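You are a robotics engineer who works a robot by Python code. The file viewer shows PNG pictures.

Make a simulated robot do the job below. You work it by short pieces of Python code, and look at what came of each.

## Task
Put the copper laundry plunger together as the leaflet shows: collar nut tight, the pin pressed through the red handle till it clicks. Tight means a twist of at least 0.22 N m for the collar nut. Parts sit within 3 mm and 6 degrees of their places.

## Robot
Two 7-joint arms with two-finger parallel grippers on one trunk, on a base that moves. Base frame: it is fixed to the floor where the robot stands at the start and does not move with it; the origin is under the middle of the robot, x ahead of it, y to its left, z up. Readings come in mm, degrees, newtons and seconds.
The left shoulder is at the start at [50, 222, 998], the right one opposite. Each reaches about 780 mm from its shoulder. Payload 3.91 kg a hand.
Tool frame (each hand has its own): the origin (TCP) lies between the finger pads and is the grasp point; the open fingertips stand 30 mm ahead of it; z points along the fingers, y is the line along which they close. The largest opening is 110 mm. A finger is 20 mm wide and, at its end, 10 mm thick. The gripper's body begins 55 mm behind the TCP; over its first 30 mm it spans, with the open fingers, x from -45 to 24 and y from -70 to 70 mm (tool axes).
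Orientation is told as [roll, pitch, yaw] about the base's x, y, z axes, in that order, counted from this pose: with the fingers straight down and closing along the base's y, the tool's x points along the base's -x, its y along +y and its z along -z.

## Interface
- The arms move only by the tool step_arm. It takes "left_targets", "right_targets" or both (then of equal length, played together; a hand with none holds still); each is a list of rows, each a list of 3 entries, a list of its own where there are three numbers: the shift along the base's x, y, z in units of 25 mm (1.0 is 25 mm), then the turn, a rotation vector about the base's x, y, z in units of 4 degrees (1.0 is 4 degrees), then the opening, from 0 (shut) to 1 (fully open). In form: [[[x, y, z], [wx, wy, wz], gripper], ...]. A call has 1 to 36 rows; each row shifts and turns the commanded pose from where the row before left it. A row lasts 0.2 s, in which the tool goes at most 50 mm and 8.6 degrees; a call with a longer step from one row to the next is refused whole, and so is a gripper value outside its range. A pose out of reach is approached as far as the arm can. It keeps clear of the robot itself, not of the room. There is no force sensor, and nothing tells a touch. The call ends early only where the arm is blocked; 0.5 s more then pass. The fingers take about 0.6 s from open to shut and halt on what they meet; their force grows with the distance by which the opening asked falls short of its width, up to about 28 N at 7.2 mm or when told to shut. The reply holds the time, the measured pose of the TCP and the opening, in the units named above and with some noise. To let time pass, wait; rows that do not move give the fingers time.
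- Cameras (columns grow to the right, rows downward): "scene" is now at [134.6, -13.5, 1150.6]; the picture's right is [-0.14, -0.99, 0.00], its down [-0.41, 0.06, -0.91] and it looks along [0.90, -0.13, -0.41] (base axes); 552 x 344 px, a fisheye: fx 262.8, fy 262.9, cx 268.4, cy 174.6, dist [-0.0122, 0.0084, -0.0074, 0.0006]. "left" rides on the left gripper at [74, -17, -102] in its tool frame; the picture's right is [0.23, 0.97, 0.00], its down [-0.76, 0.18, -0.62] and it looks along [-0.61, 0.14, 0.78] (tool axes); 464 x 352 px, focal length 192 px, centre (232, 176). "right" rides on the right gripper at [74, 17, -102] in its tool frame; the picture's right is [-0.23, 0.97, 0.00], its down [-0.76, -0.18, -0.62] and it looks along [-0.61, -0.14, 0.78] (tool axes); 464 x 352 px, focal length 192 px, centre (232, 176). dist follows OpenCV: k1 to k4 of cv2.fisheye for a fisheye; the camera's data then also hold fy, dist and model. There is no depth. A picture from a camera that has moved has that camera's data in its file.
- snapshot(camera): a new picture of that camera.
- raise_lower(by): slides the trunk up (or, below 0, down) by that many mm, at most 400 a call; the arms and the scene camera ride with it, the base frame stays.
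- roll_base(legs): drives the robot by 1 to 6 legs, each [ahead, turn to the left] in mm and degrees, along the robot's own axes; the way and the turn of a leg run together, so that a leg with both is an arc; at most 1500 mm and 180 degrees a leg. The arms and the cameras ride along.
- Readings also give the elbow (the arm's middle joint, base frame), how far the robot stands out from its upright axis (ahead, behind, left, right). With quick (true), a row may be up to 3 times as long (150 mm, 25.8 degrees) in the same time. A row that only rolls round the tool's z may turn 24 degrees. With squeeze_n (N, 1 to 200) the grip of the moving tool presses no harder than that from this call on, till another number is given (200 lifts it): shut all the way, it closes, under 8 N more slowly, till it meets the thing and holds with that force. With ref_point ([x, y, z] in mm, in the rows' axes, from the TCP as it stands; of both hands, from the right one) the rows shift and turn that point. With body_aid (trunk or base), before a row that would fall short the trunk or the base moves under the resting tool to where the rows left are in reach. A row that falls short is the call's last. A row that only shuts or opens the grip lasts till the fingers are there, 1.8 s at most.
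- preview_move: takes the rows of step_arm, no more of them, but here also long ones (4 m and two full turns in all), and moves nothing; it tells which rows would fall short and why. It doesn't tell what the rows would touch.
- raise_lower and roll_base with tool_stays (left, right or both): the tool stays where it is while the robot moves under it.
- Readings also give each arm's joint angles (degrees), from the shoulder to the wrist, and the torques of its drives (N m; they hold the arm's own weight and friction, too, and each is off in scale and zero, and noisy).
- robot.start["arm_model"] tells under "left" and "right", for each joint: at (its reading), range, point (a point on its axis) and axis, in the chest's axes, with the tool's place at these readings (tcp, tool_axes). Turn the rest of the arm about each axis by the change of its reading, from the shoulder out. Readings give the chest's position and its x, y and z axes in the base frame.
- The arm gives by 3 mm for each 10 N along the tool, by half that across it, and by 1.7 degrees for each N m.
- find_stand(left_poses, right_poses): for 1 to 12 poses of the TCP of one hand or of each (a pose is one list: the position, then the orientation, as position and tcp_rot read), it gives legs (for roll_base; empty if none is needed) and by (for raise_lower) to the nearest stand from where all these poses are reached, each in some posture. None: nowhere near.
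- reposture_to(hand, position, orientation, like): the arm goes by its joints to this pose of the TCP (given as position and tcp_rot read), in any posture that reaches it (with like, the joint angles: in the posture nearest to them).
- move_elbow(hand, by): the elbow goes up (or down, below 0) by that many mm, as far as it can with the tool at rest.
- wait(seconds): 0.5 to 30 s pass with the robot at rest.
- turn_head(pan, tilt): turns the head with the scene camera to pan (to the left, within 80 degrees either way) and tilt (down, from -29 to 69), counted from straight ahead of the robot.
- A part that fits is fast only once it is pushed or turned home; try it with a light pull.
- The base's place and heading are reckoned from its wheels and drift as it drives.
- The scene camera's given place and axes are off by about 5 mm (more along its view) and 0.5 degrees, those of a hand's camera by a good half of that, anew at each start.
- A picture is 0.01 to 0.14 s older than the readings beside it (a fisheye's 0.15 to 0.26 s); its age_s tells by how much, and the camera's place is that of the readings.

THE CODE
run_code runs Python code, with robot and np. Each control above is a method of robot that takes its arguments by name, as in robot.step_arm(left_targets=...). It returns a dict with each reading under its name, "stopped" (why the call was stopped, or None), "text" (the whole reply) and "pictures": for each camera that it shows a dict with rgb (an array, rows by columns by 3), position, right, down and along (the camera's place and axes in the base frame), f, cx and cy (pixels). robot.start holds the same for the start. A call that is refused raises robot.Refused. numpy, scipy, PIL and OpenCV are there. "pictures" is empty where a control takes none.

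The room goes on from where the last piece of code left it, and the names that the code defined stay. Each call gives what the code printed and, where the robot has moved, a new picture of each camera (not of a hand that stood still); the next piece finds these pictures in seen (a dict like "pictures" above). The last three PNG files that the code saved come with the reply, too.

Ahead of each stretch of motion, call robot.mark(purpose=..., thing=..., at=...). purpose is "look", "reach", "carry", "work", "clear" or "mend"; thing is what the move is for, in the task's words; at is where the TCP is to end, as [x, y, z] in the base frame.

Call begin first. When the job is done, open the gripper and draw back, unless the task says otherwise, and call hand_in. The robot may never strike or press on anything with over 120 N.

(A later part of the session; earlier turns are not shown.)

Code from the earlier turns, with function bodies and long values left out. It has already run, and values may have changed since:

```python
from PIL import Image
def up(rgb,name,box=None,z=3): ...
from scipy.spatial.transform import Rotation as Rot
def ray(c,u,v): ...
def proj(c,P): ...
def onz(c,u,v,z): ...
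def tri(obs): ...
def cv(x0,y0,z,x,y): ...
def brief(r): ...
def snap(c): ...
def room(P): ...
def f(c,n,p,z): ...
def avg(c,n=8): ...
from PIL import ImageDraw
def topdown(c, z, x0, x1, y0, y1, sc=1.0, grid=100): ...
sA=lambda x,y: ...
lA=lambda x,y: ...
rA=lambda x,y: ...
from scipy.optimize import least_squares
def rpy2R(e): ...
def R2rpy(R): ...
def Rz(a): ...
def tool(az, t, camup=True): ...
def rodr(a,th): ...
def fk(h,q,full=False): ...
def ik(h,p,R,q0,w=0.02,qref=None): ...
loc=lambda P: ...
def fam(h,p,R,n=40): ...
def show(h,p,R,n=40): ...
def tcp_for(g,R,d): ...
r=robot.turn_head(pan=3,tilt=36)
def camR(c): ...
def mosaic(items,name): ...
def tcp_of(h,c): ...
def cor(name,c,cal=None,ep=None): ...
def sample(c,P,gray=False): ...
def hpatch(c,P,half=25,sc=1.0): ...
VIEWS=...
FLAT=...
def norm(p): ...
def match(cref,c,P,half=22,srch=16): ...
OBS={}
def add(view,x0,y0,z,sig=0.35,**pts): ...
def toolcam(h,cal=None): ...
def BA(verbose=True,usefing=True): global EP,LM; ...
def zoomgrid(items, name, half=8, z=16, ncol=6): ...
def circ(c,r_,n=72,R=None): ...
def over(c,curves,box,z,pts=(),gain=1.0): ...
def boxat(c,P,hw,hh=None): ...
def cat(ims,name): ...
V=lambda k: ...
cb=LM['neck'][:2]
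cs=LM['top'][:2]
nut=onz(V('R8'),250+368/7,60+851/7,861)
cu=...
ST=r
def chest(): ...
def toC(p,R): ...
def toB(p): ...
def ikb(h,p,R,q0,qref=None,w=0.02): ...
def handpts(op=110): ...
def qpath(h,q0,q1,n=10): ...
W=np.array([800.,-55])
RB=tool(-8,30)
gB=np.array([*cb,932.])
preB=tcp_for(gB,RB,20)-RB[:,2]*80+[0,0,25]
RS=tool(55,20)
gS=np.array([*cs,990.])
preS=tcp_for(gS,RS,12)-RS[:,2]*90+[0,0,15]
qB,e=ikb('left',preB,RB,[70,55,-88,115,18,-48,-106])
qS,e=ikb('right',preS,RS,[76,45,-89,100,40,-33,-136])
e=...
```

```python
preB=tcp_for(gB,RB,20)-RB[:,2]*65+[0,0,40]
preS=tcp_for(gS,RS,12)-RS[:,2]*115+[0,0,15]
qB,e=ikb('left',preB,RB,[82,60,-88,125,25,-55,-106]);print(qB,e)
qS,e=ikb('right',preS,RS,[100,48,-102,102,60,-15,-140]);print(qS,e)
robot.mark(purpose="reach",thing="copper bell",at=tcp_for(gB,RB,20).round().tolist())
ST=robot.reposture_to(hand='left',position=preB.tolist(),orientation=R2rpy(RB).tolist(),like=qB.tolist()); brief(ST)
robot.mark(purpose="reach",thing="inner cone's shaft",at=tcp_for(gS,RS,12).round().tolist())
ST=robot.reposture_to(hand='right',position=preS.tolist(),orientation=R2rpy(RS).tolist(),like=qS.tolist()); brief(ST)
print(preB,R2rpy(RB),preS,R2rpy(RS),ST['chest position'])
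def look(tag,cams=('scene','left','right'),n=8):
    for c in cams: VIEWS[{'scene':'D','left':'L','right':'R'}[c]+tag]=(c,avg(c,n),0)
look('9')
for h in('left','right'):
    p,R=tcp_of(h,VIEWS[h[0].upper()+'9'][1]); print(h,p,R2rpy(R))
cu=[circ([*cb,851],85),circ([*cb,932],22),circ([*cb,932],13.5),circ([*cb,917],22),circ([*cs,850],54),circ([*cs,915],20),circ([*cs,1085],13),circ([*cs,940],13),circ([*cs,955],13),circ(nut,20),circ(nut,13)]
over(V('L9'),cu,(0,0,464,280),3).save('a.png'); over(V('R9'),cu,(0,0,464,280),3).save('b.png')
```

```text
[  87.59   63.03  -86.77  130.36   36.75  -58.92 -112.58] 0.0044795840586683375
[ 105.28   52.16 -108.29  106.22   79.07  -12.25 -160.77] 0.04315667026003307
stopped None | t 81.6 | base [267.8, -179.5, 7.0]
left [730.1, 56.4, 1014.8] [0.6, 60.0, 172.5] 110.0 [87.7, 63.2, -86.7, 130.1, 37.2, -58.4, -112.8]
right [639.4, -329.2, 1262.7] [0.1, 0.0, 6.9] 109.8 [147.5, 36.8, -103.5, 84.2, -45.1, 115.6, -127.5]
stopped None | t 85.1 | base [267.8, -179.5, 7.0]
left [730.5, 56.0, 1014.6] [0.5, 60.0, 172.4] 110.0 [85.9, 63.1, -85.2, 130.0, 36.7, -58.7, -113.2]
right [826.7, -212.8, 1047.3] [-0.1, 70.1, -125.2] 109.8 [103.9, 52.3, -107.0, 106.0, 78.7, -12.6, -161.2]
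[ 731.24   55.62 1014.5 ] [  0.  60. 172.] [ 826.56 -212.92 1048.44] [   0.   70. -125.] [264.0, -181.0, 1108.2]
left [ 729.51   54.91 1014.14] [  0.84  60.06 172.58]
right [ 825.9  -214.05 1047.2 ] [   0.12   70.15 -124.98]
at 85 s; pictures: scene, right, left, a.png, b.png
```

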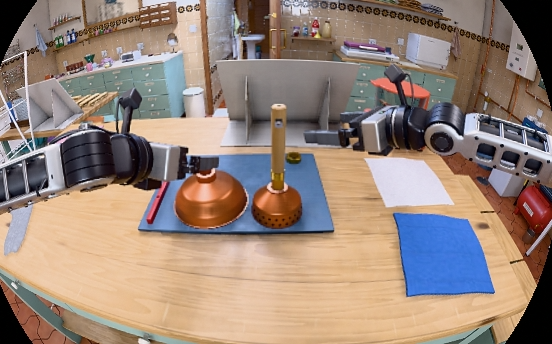

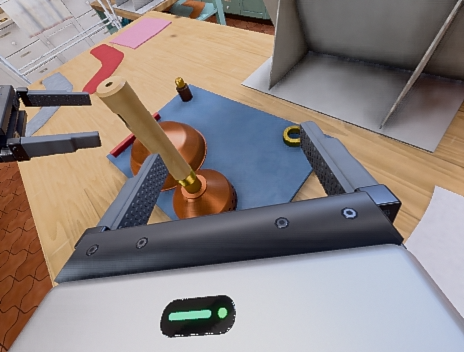

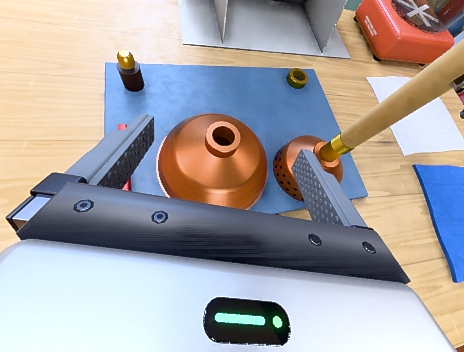

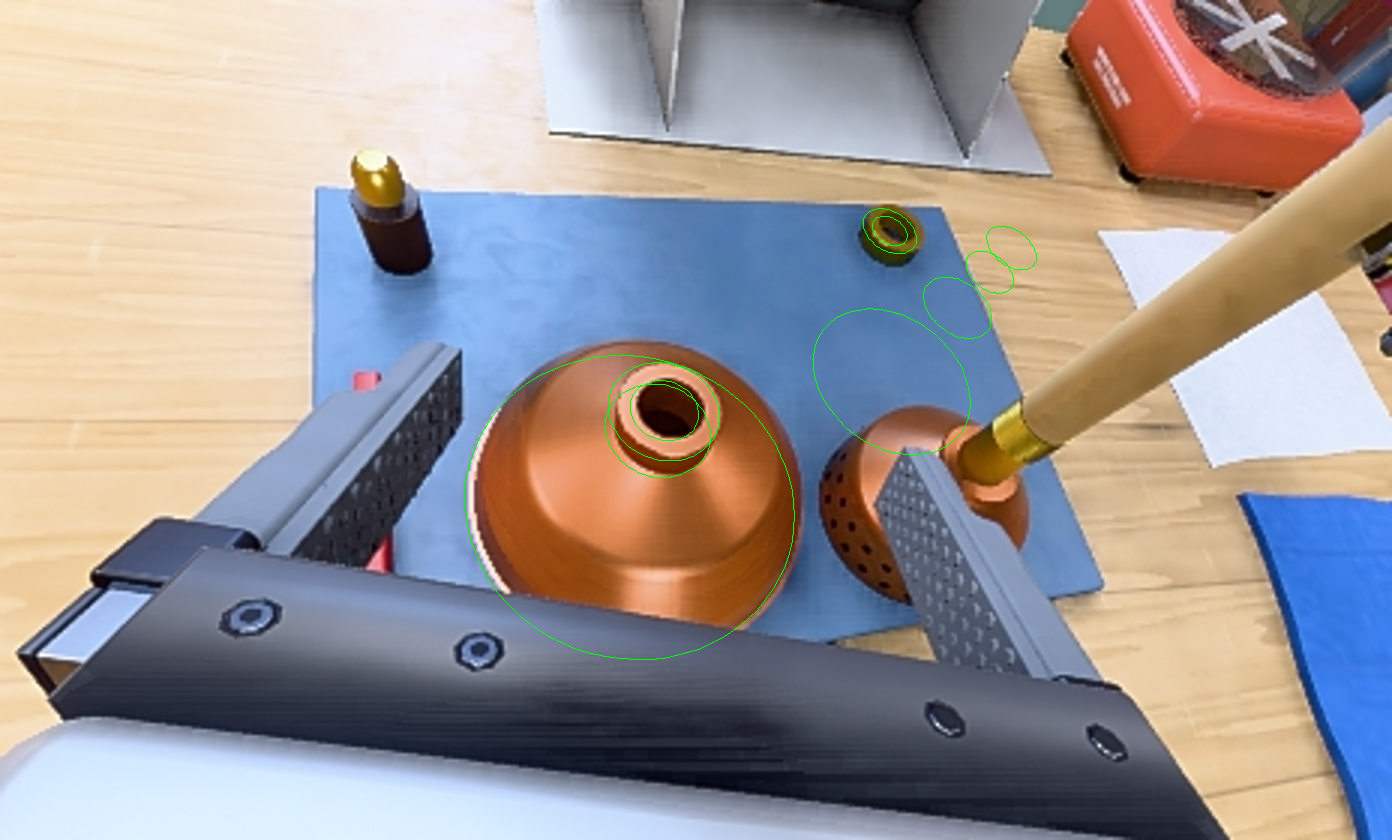

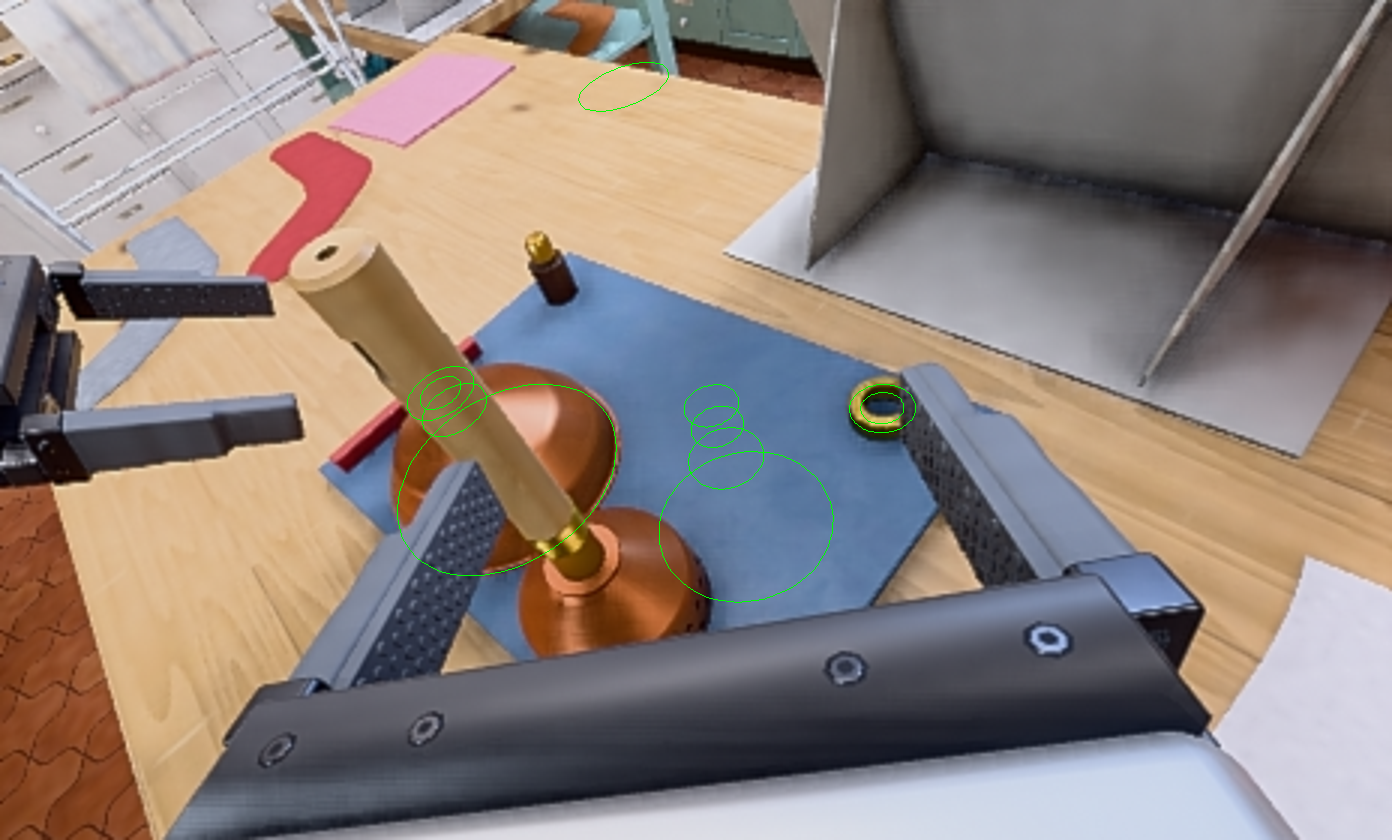

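```python
D9,L9,R9=[VIEWS[k][1] for k in('D9','L9','R9')]
up(D9['rgb'],'a.png',(140,90,340,240),7)
mosaic([(L9['rgb'],(95,35,265,185),5),(L9['rgb'],(265,40,385,210),5)],'b.png')
mosaic([(R9['rgb'],(85,65,245,220),6),(R9['rgb'],(270,110,330,180),8)],'c.png')
```

```text
at 85 s; pictures: a.png, b.png, c.png
```

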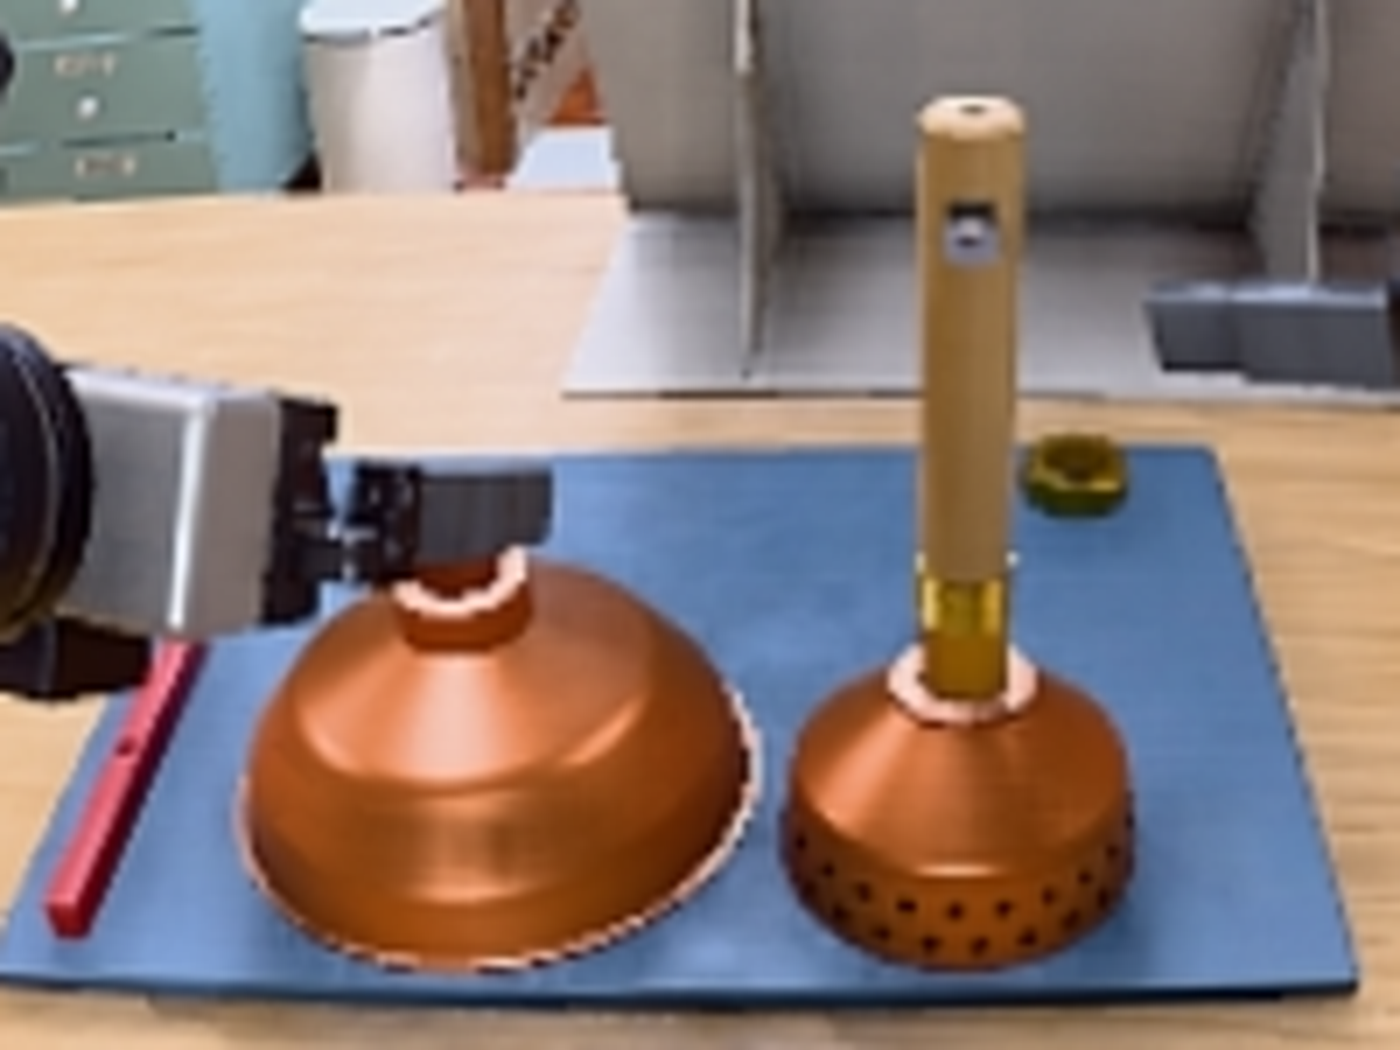

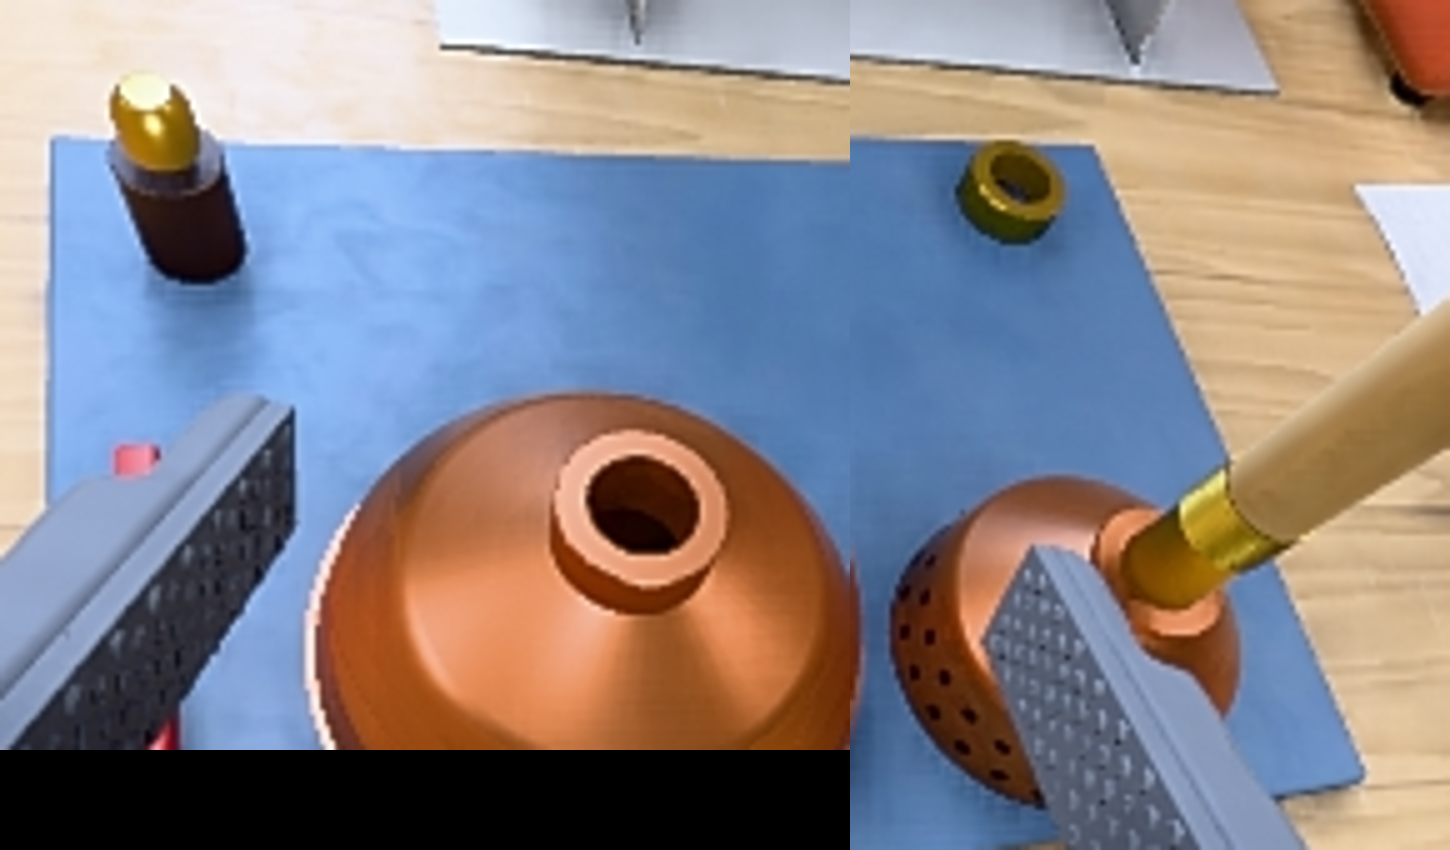

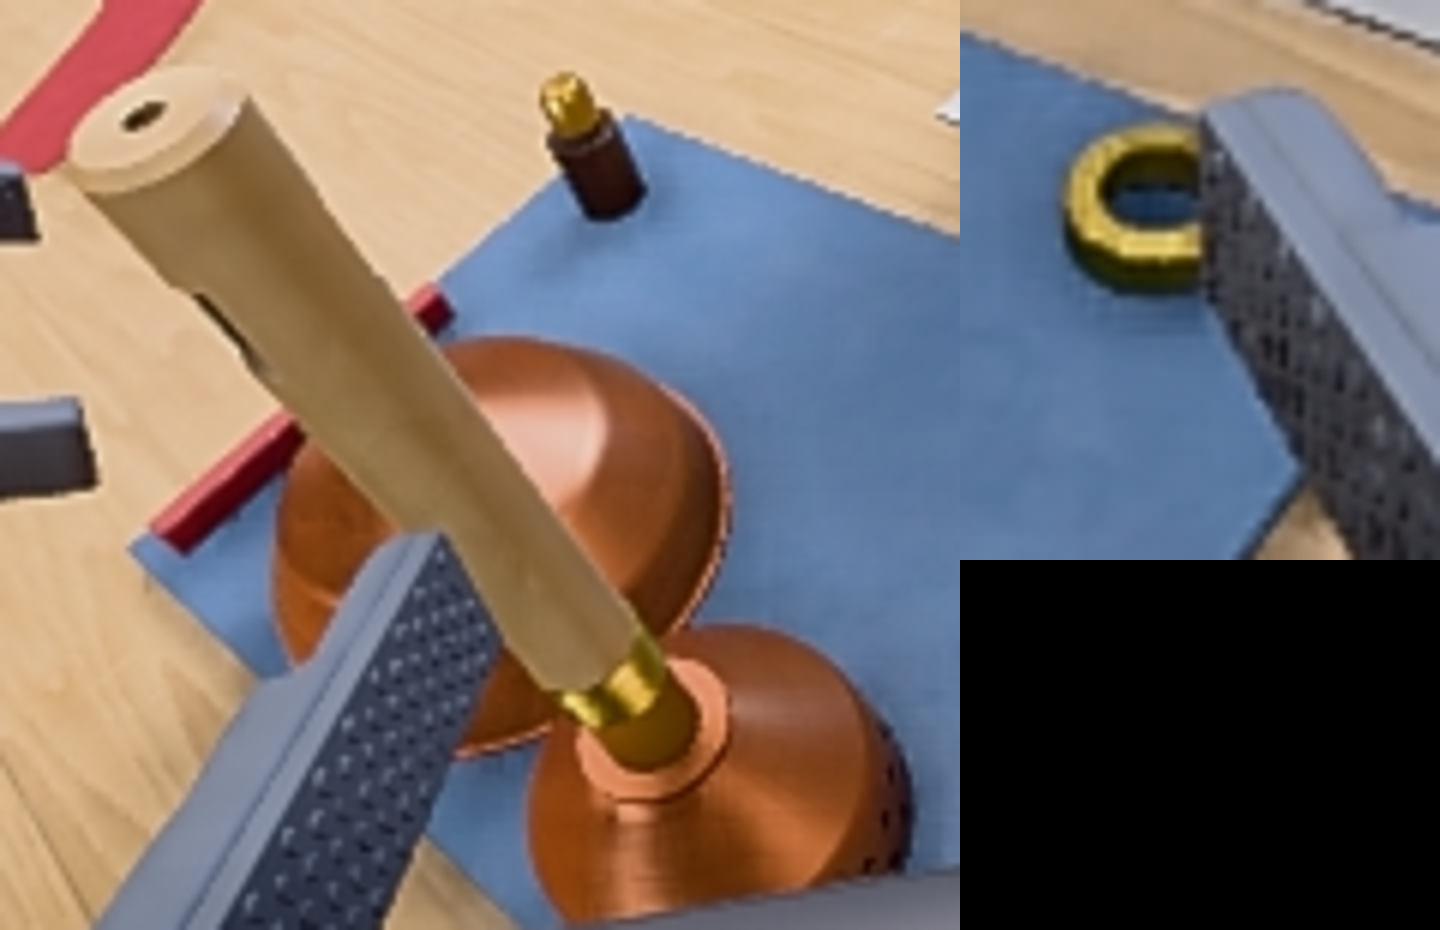

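```python
add('L9',95,35,5,matFL=(52,139),neck=(641.5,509),pin=(154,122),standL=(440,44),hF=(136,446))
add('L9',265,40,5,matFR=(246,146),matNR=(515,770),nut=(168,180),standR=(428,92))
add('R9',85,65,6,top2=(143,116),matFL=(627,114),matNL=(129,545),pin=(568,104),sho2=(654,729))
add('R9',0,0,3,standL=(724,252),standR=(1299,456))
add('D9',140,90,7,top2=(972,109),nut=(1076,462),sho2=(963,682),matNR=(1358,975),matFR=(1213,449),hhole=(126,746),hN=(64,905),standL=(563,393))
add('R8',250,60,7,nut=(368,851))
for n in list(FLAT):
    if n.startswith(('stand','knot')): del FLAT[n]
for n in('whiteNL','whiteFL','whiteNR','blueFL','redtip','pinkc'):
    P=LM[n]
    for k in('L9','R9','D9'):
        m=match(V('D8'),V(k),P,srch=8)
        if m and m[1]>0.9: OBS[n,k]=(*proj(V(k),m[0]),0.5); print(n,k,m[0]-P,round(float(m[1]),2))
BA()
cb=LM['neck'][:2]; cs=LM['top2'][:2]; nut=LM['nut']
```

```text
whiteNL D9 [-1.26  0.42  0.  ] 0.99
whiteFL D9 [-2.96 -0.2   0.  ] 0.99
whiteNR D9 [-1.18  1.42  0.  ] 0.99
blueFL D9 [-1.9  -0.02  0.  ] 0.99
{'scene': array([ 1.84,  2.15,  1.92,  0.43, -0.08,  0.06]), 'left': array([ 2.05,  0.35,  4.6 , -0.06,  0.17, -0.48]), 'right': array([ 2.85, -2.39, -1.69, -0.13, -0.04, -0.22])} [-0.07 -1.06 -0.11] rms 0.3012743817892539
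fing [ 0.2  -0.61  0.28  1.02 -0.02 -0.15 -0.27  0.65  0.7  -0.96  0.65 -0.12
 -0.36 -0.39 -0.09  0.64]
worst [(('blueNR', 'D6'), [-1.1, -0.4]), (('blueFR', 'R8'), [-0.3, 1.0]), (('blueNR', 'R6'), [-0.9, -0.2]), (('greytip', 'D7'), [0.4, -0.8]), (('neck', 'L6'), [0.6, -0.6]), (('blueNR', 'D8'), [-0.8, 0.1]), (('hhole', 'D8'), [0.1, 0.8]), (('neck', 'D8'), [-0.2, 0.8])]
blueFL [ 846.5 -387.1  840.2]; blueFR [ 840.4 -608.2  840.3]; blueNL [ 627.1 -378.4  839.1]; blueNR [ 618.5 -598.5  839.6]; greytip [501.3 528.6 839.2]; hF [849.6 178.6 866.6]; hN [705.  148.9 866.8]; hhole [778.  165.5 867. ]; matFL [978.  230.5 849.1]; matFR [1055.6 -178.3  849.4]; matNL [689.  176.9 848.2]; matNR [ 766.5 -232.1  849.3]; neck [804.7  43.5 932.1]; nut [1009.  -124.7  863.6]; pin [938.8 179.8 897.4]; pinkc [986.2 681.9 839.6]; redtip [736.2 557.2 839.5]; sho2 [ 803.2 -108.1  914. ]; standL [1070.6  110.1  840.2]; standR [1131.4 -302.6  841.6]; top [ 894.7 -116.5 1087.2]; top2 [ 802.9 -107.8 1085.5]; whiteFL [1080.  -340.2  839.5]; whiteFR [1109.  -556.7  839.6]; whiteNL [ 868.2 -370.9  839.6]; whiteNR [ 899.4 -589.4  839.5];
at 85 s; pictures: none, as the robot has not moved
```

```python
from scipy.spatial.transform import Slerp
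def pose(h,n=3):
    return tcp_of(h,avg(h,n))
OPEN={'left':1.0,'right':1.0}
def plan(p0,R0_,wps,n=None,vmax=34,wmax=7.5,o0=1.0,o1=None,ease=True):
    # wps: list of (p,R); corners are rounded; returns poses per row
    P=[np.array(p0,float)]+[np.array(w[0],float) for w in wps]; Rs=Rot.from_matrix([R0_]+[w[1] for w in wps])
    seg=np.array([max(np.linalg.norm(P[i+1]-P[i])/vmax,np.degrees((Rs[i+1]*Rs[i].inv()).magnitude())/wmax,1e-3) for i in range(len(wps))])
    T=np.r_[0,np.cumsum(seg)]
    if n is None: n=int(np.ceil(T[-1]*(1.25 if ease else 1)))+(1 if ease else 0)
    u=np.linspace(0,1,n+1)
    if ease:
        a=0.2; v=1/(1-a); u=np.where(u<a,v*u**2/(2*a),np.where(u>1-a,1-v*(1-u)**2/(2*a),v*(u-a/2)))
    t=np.clip(u*T[-1],0,T[-1]); Pp=np.stack([np.interp(t,T,[p[k] for p in P]) for k in range(3)],1); Rr=Slerp(T,Rs)(t)
    o1=o0 if o1 is None else o1; oo=np.linspace(o0,o1,n+1) if np.isscalar(o1) else None
    if oo is not None: oo=o0+(o1-o0)*np.clip(np.linspace(0,1,n+1)/0.6,0,1)
    return [[((Pp[i+1]-Pp[i])/25).tolist(),(np.degrees((Rr[i+1]*Rr[i].inv()).as_rotvec())/4).tolist(),float(oo[i+1])] for i in range(n)]
def hold(o,n=1): return [[[0,0,0],[0,0,0],float(o)] for _ in range(n)]
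def go(left=None,right=None,**kw):
    global ST
    n=max(len(left or []),len(right or [])); a={}
    for h,rows in(('left',left),('right',right)):
        if rows:
            rows=rows+hold(rows[-1][2],n-len(rows)); a[h+'_targets']=rows; OPEN[h]=rows[-1][2]
    pv=robot.preview_move(**a)
    if 'every row is in reach' not in pv['text']: print('PREVIEW',pv['text']); raise RuntimeError('not in reach')
    ST=robot.step_arm(**a,**kw); brief(ST); print('elbows',ST['left_elbow'],ST['right_elbow'],'tq',ST['left_joint torques'],ST['right_joint torques']); return ST
gB=np.array([*cb,932.]); tB=tcp_for(gB,RB,20)
RN=tool(33,35); gN=np.array([*nut[:2],863.]); tN=tcp_for(gN,RN,22); preN=tN-RN[:,2]*45+[0,0,25]
pl,Rl_=pose('left'); pr,Rr_=pose('right')
rowsR=plan(pr,Rr_,[(preN,RN)],o0=1,o1=66/110)
rowsL=plan(pl,Rl_,[(tB-RB[:,2]*25+[0,0,8],RB),(tB,RB)],n=len(rowsR),o0=1,o1=66/110)
print(len(rowsR),ikb('right',tN,RN,ST['right_joint angles']))
robot.mark(purpose="reach",thing="copper bell",at=tB.round().tolist())
go(rowsL,rowsR)
look('10')
for h in('left','right'):
    p,R=tcp_of(h,VIEWS[h[0].upper()+'10'][1]); print(h,p,R2rpy(R))
print(tB,preN)
def model(): return [circ([*cb,852],85),circ([*cb,932],21.5),circ([*cb,932],13.5),circ([*cb,917],21.5),circ([*cs,849],54),circ([*cs,914],20),circ([*cs,1084],13),circ([*cs,938],13.5),circ([*cs,954],13.5),circ(nut,20),circ(nut,13.5),circ([*nut[:2],849],20)]
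over(V('L10'),model(),(130,70,340,230),6).save('a.png'); over(V('R10'),model(),(130,70,340,230),6).save('b.png')
```

```text
9 (array([  82.69,    7.12, -106.76,   39.18,   84.56,  -18.97, -162.76]), np.float64(0.03371334996877437))
stopped None | t 87.4 | base [267.8, -179.5, 7.0]
left [790.2, 46.4, 942.7] [-0.6, 59.7, 171.4] 66.0 [77.1, 53.3, -88.5, 115.0, 24.8, -51.1, -110.6]
right [963.6, -153.1, 927.3] [0.1, 54.5, -147.1] 65.9 [89.1, 19.0, -103.6, 62.2, 65.2, -27.3, -142.4]
elbows [446.4, 293.1, 1068.2] [637.4, -440.4, 1099.2] tq [10.24, 1.34, 6.55, 1.53, -0.6, 0.25, 0.02] [16.82, 1.11, 5.69, -1.13, -0.31, 0.59, 0.1]
left [787.8   46.26 941.69] [ -0.56  59.91 171.39]
right [ 961.68 -152.58  927.54] [   0.     54.61 -146.94]
[787.59  45.94 942.  ] [ 962.98 -154.57  926.43]
at 87 s; pictures: scene, right, left, a.png, b.png
```

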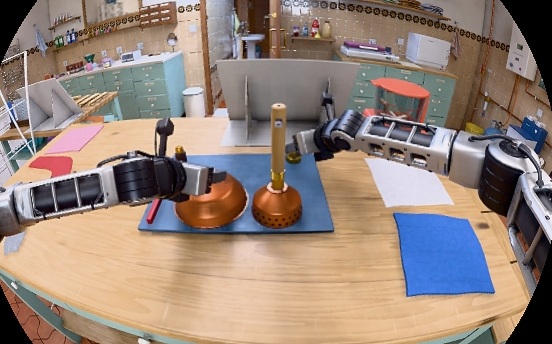

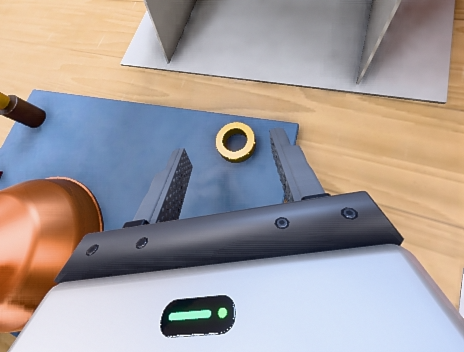

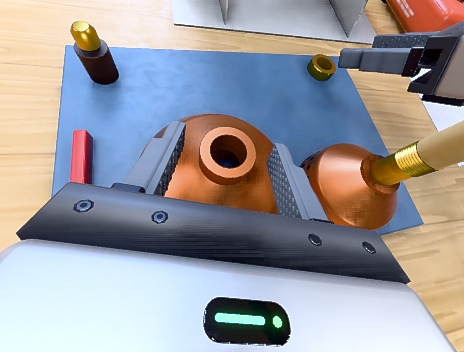

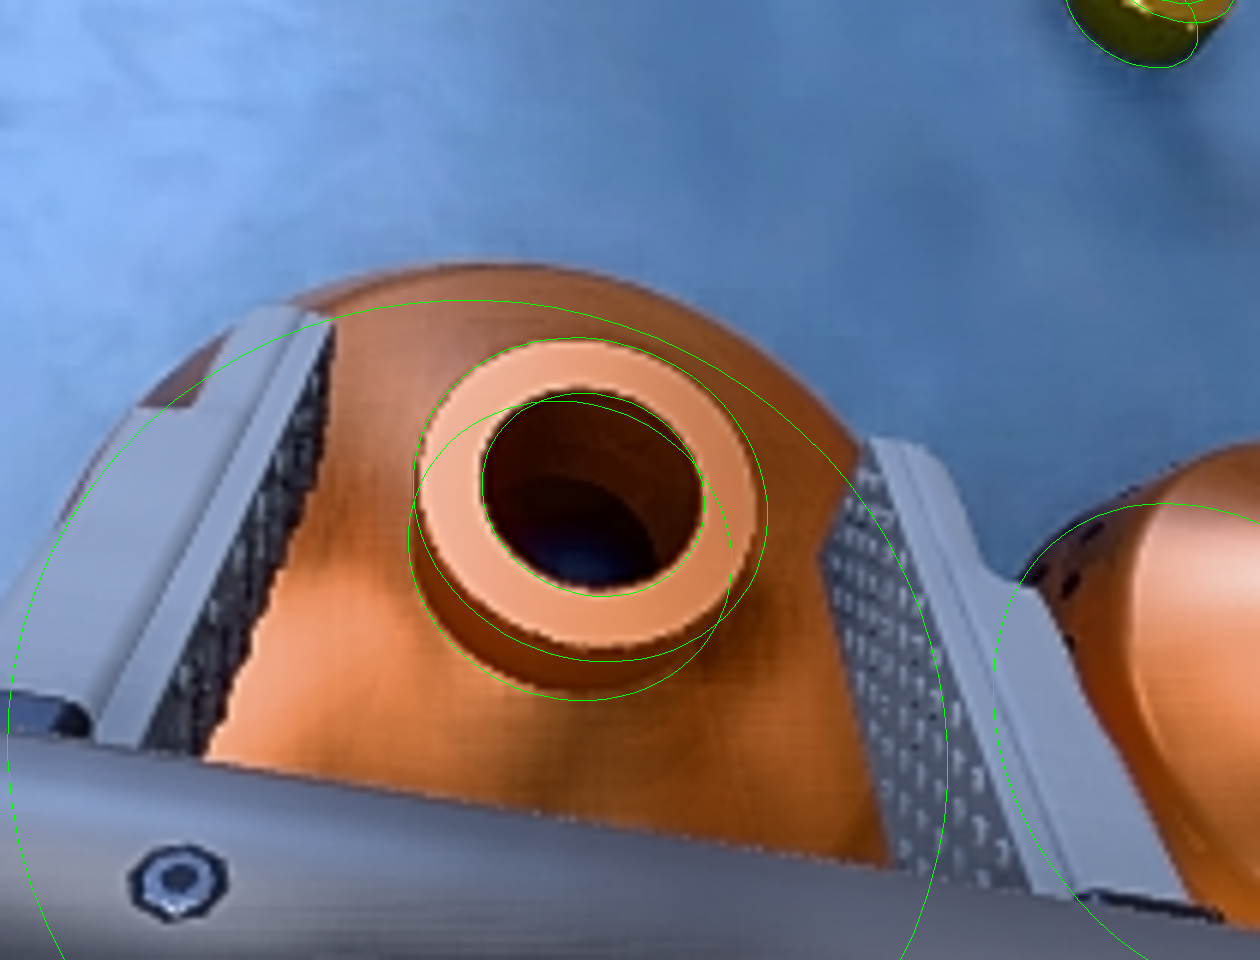

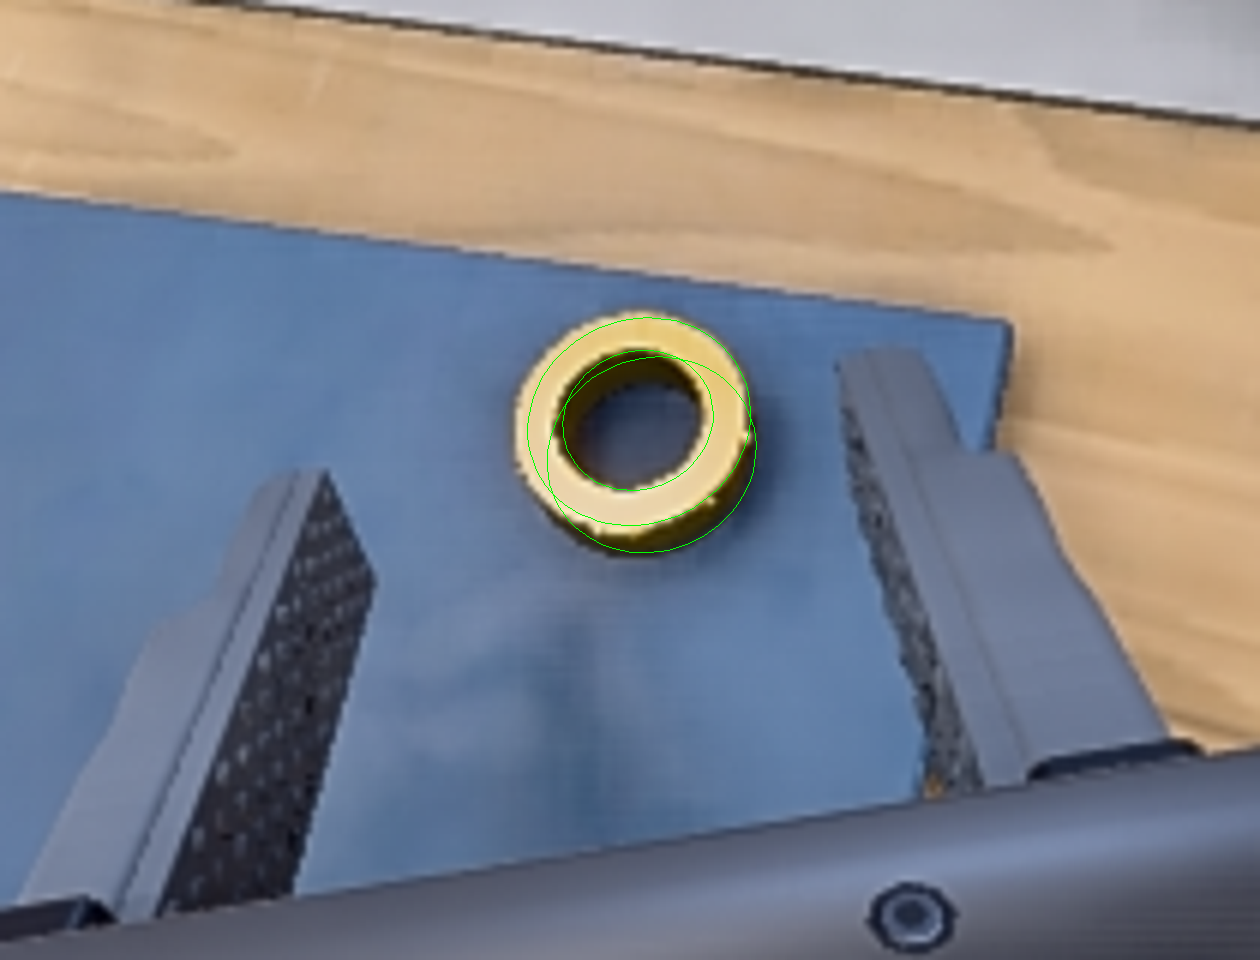

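```python
from scipy.ndimage import gaussian_filter1d
def fitcirc(c,C,r0,Rp=np.eye(3),w=2.5,arc=(0,360),sign=0,fixr=False,it=3,chan=None,n=72):
    C=np.array(C,float); r_=r0
    for k in range(it):
        a=np.radians(np.linspace(arc[0],arc[1],n,endpoint=False)); d=np.arange(-w,w+1e-6,0.1)
        U=np.stack([np.cos(a),np.sin(a),0*a],1)@Rp.T
        I=sample(c,C+U[:,None,:]*(r_+d)[None,:,None])
        I=gaussian_filter1d(I,2,axis=1); g_=np.gradient(I,axis=1)
        if chan is not None: m=g_@np.array(chan,float)*(sign or 1)
        else: m=np.linalg.norm(g_,axis=2) if sign==0 else sign*g_.sum(2)
        m=np.nan_to_num(m); j=m.argmax(1); ok=(j>1)&(j<len(d)-2); wt=np.sqrt(np.clip(m.max(1),0,None)); wt/=wt.max()
        rr_=r_+d[j]; X=np.stack([np.cos(a)*rr_,np.sin(a)*rr_],1)[ok]; wt=wt[ok]
        o=least_squares(lambda x:wt*(np.hypot(*(X-x[:2]).T)-(r0 if fixr else x[2])),[0,0,r_],loss='soft_l1',f_scale=0.2)
        C=C+Rp@[o.x[0],o.x[1],0]; r_=r0 if fixr else o.x[2]; w=max(1.2,w*0.7)
    return C,r_,np.sqrt(np.mean(o.fun**2))
for k,n,P,rs in[('L10','neck',[*cb,932],(13.5,21)),('L9','neck',[*cb,932],(13.5,21)),('R10','nut',nut,(13.5,21)),('L10','nut',nut,(13.5,))]:
    f_=[fitcirc(V(k),P,r_,sign=1 if r_<15 else -1) for r_ in rs]; print(k,n,f_)
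    OBS[n,k]=(*proj(V(k),f_[0][0]),0.25)
zoomgrid([(f'{n} {k}',VIEWS[k][1]['rgb'],proj(V(k),LM[n])) for k in('L10','R10') for n in('matFL','matFR','matNR','standL','standR','pin','hF') if (lambda u:8<u[0]<456 and 8<u[1]<250)(proj(V(k),LM[n]))],'a.png')
up(VIEWS['L10'][1]['rgb'],'b.png',(340,110,464,210),10)
```

```text
L10 neck [(array([805.47,  43.82, 932.  ]), np.float64(13.522543642465346), np.float64(0.08167208283670004)), (array([805.42,  43.9 , 932.  ]), np.float64(20.371124302921395), np.float64(0.09125062725772523))]
L9 neck [(array([805.42,  43.34, 932.  ]), np.float64(13.456005486725365), np.float64(0.13236629714222456)), (array([805.23,  43.46, 932.  ]), np.float64(20.543890350264874), np.float64(0.25006148909071946))]
R10 nut [(array([1008.59, -123.13,  863.58]), np.float64(13.457197652990216), np.float64(0.1650093665791886)), (array([1008.4 , -123.24,  863.58]), np.float64(20.915423203916855), np.float64(0.24073545525459678))]
L10 nut [(array([1010.19, -125.11,  863.58]), np.float64(13.605827864392484), np.float64(0.26949486707279696))]
at 87 s; pictures: a.png, b.png
```

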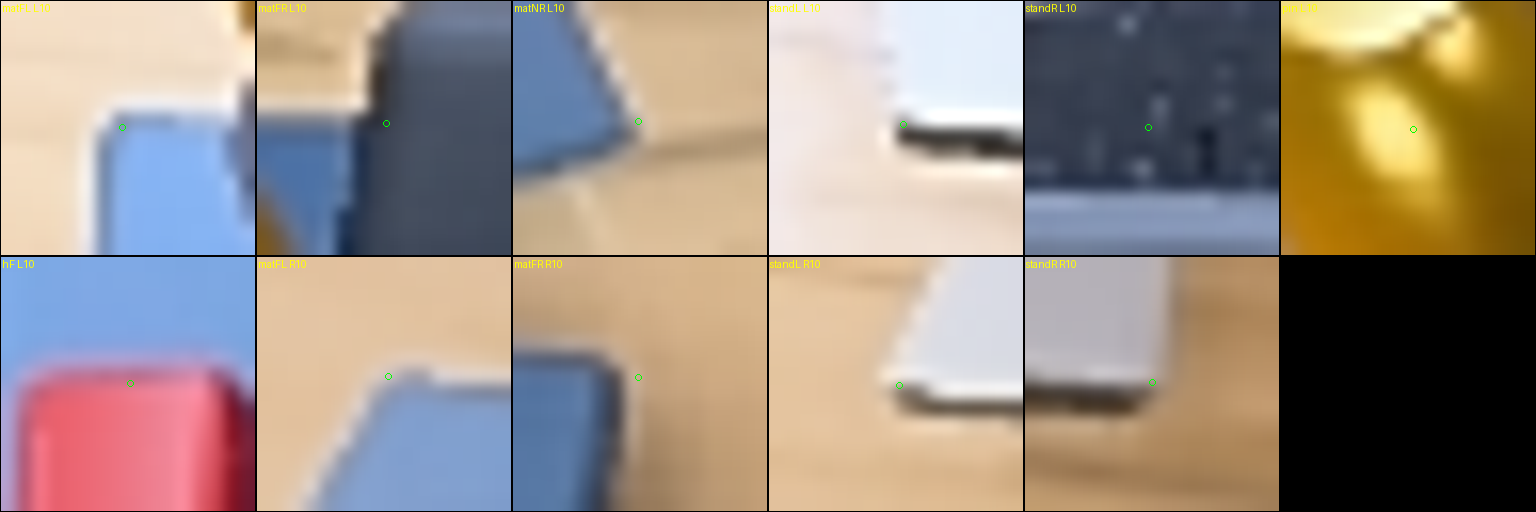

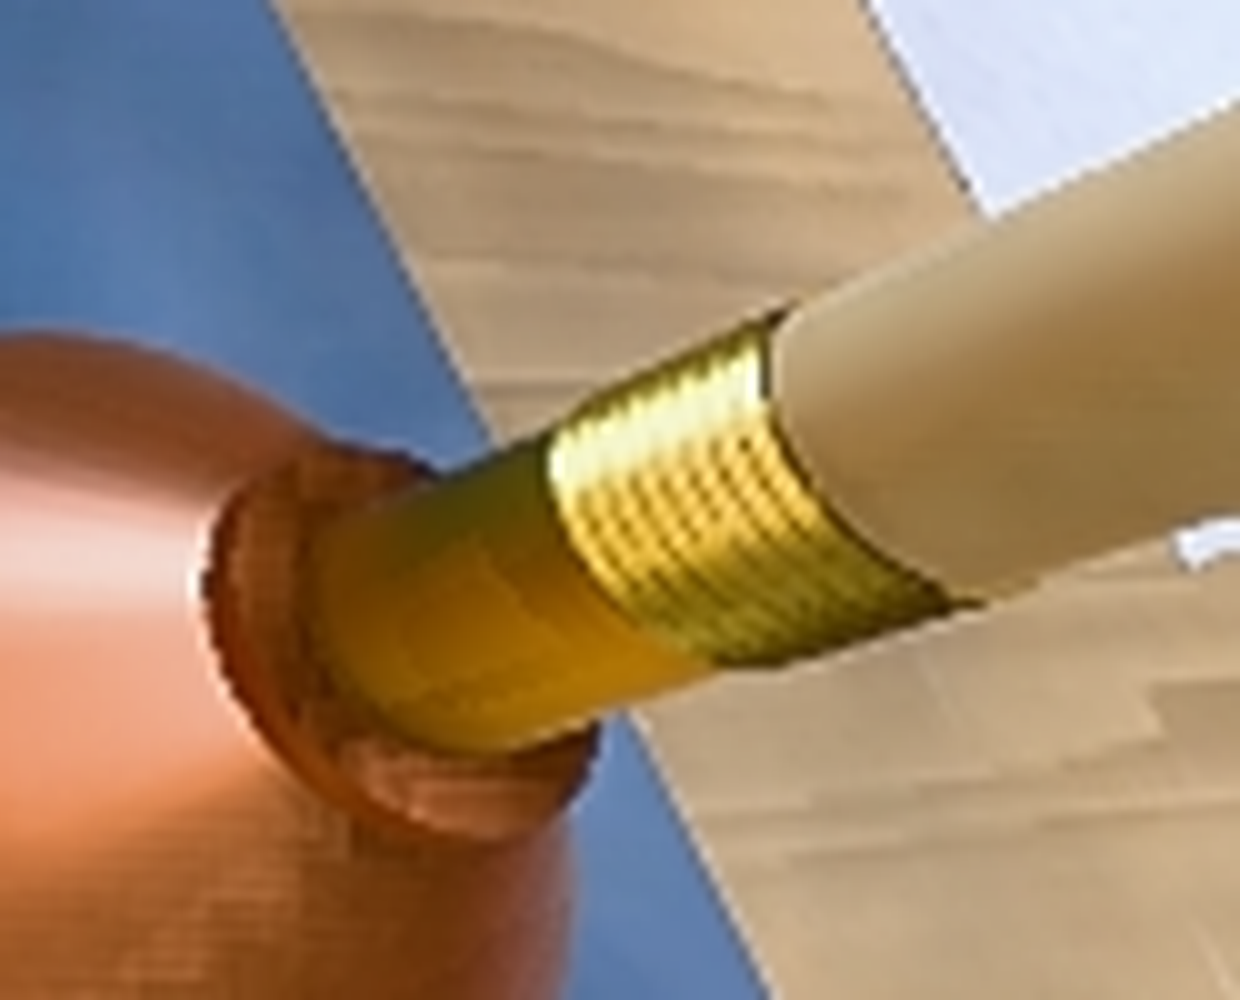

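```python
def addrel(view,n,dx,dy,sig=0.35): OBS[n,view]=(*(proj(V(view),LM[n])+np.array([dx,dy])/16),sig)
addrel('L10','matFL',-20,-12); addrel('L10','matNR',2,22); addrel('L10','standL',-10,2); addrel('L10','hF',-8,-18)
addrel('R10','matFL',-3,0); addrel('R10','matFR',-18,-22); addrel('R10','standL',-8,2); addrel('R10','standR',10,3)
BA()
cb=LM['neck'][:2]; cs=LM['top2'][:2]; nut=fitcirc(V('R10'),LM['nut'],13.5,sign=1)[0]; print(nut)
gN=np.array([*nut[:2],863.3]); tN=tcp_for(gN,RN,22)
pr,Rr_=pose('right')
rowsR=plan(pr,Rr_,[(tN-RN[:,2]*10+[0,0,8],RN),(tN,RN)],n=6,o0=66/110,o1=60/110)
robot.mark(purpose="reach",thing="collar nut",at=tN.round().tolist())
go(hold(0,6),rowsR)
look('11',('left','right'))
for h in('left','right'):
    p,R=tcp_of(h,VIEWS[h[0].upper()+'11'][1]); print(h,p,R2rpy(R))
print(tN)
f_=fitcirc(V('R11'),nut,13.5,sign=1); print(f_, R.T@(f_[0]-p))
over(V('L11'),model(),(130,70,340,230),5).save('a.png'); over(V('R11'),model(),(130,70,340,230),5).save('b.png')
```

```text
{'scene': array([ 1.88,  2.49,  2.08,  0.47, -0.11,  0.04]), 'left': array([ 2.06,  0.52,  4.78, -0.03,  0.19, -0.54]), 'right': array([ 2.95, -2.35, -1.82, -0.14, -0.04, -0.22])} [ 0.03 -0.97 -0.12] rms 0.30861157220818236
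fing [ 0.06 -0.94  0.12  0.75 -0.02 -0.22 -0.3   0.6   0.62 -1.03  0.57 -0.2
 -0.57 -0.42 -0.28  0.59]
worst [(('blueFR', 'R8'), [-0.3, 1.1]), (('blueNR', 'D6'), [-1.0, -0.4]), (('matNR', 'L9'), [-0.3, 1.0]), (('blueNR', 'R6'), [-0.8, -0.2]), (('blueFL', 'D8'), [0.2, 0.8]), (('whiteNR', 'L7'), [0.7, -0.4]), (('hhole', 'D8'), [0.2, 0.8]), (('hhole', 'L8'), [-0.4, 0.7])]
blueFL [ 846.9 -387.   840. ]; blueFR [ 841.  -608.2  840.1]; blueNL [ 627.4 -378.3  838.9]; blueNR [ 618.7 -598.5  839.4]; greytip [501.  528.4 839.1]; hF [849.8 178.7 866.9]; hN [704.8 148.8 867. ]; hhole [777.9 165.5 867.2]; matFL [977.9 231.2 849.2]; matFR [1056.3 -177.3  849.6]; matNL [688.9 177.  848.2]; matNR [ 765.8 -231.8  849.7]; neck [805.1  43.7 932.4]; nut [1008.1 -123.8  864.9]; pin [938.6 179.8 897.5]; pinkc [986.7 683.1 839.4]; redtip [736.3 557.9 839.3]; sho2 [ 803.3 -108.   913.8]; standL [1070.2  110.7  840.1]; standR [1131.  -303.   842.1]; top [ 894.8 -116.2 1087.2]; top2 [ 802.9 -107.6 1085.4]; whiteFL [1080.6 -340.   839.3]; whiteFR [1109.8 -556.5  839.4]; whiteNL [ 868.6 -370.7  839.5]; whiteNR [ 900.1 -589.4  839.3]; 
[1008.09 -123.74  864.9 ]
stopped None | t 89.0 | base [267.8, -179.5, 7.0]
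left [789.8, 46.2, 942.7] [-0.7, 59.6, 171.8] 40.7 [77.1, 53.0, -88.5, 115.1, 24.6, -51.9, -110.1]
right [995.3, -134.5, 877.6] [-0.1, 55.2, -147.0] 60.0 [80.7, 7.4, -100.7, 38.8, 80.0, -20.8, -164.1]
elbows [449.8, 295.0, 1064.4] [635.1, -379.8, 1058.2] tq [10.52, 1.07, 6.7, 1.39, -0.67, 0.32, 0.01] [14.55, 0.86, 3.22, -0.66, -0.1, 0.42, 0.08]
left [787.32  45.82 942.07] [ -0.66  59.9  171.83]
right [ 993.74 -134.81  877.54] [  -0.06   55.44 -147.08]
[ 992.98 -133.55  875.92]
(array([1008.64, -123.79,  864.9 ]), np.float64(13.566893540390407), np.float64(0.12503032927165147)) [ 0.08 -1.13 22.41]
at 89 s; pictures: scene, right, left, a.png, b.png
```

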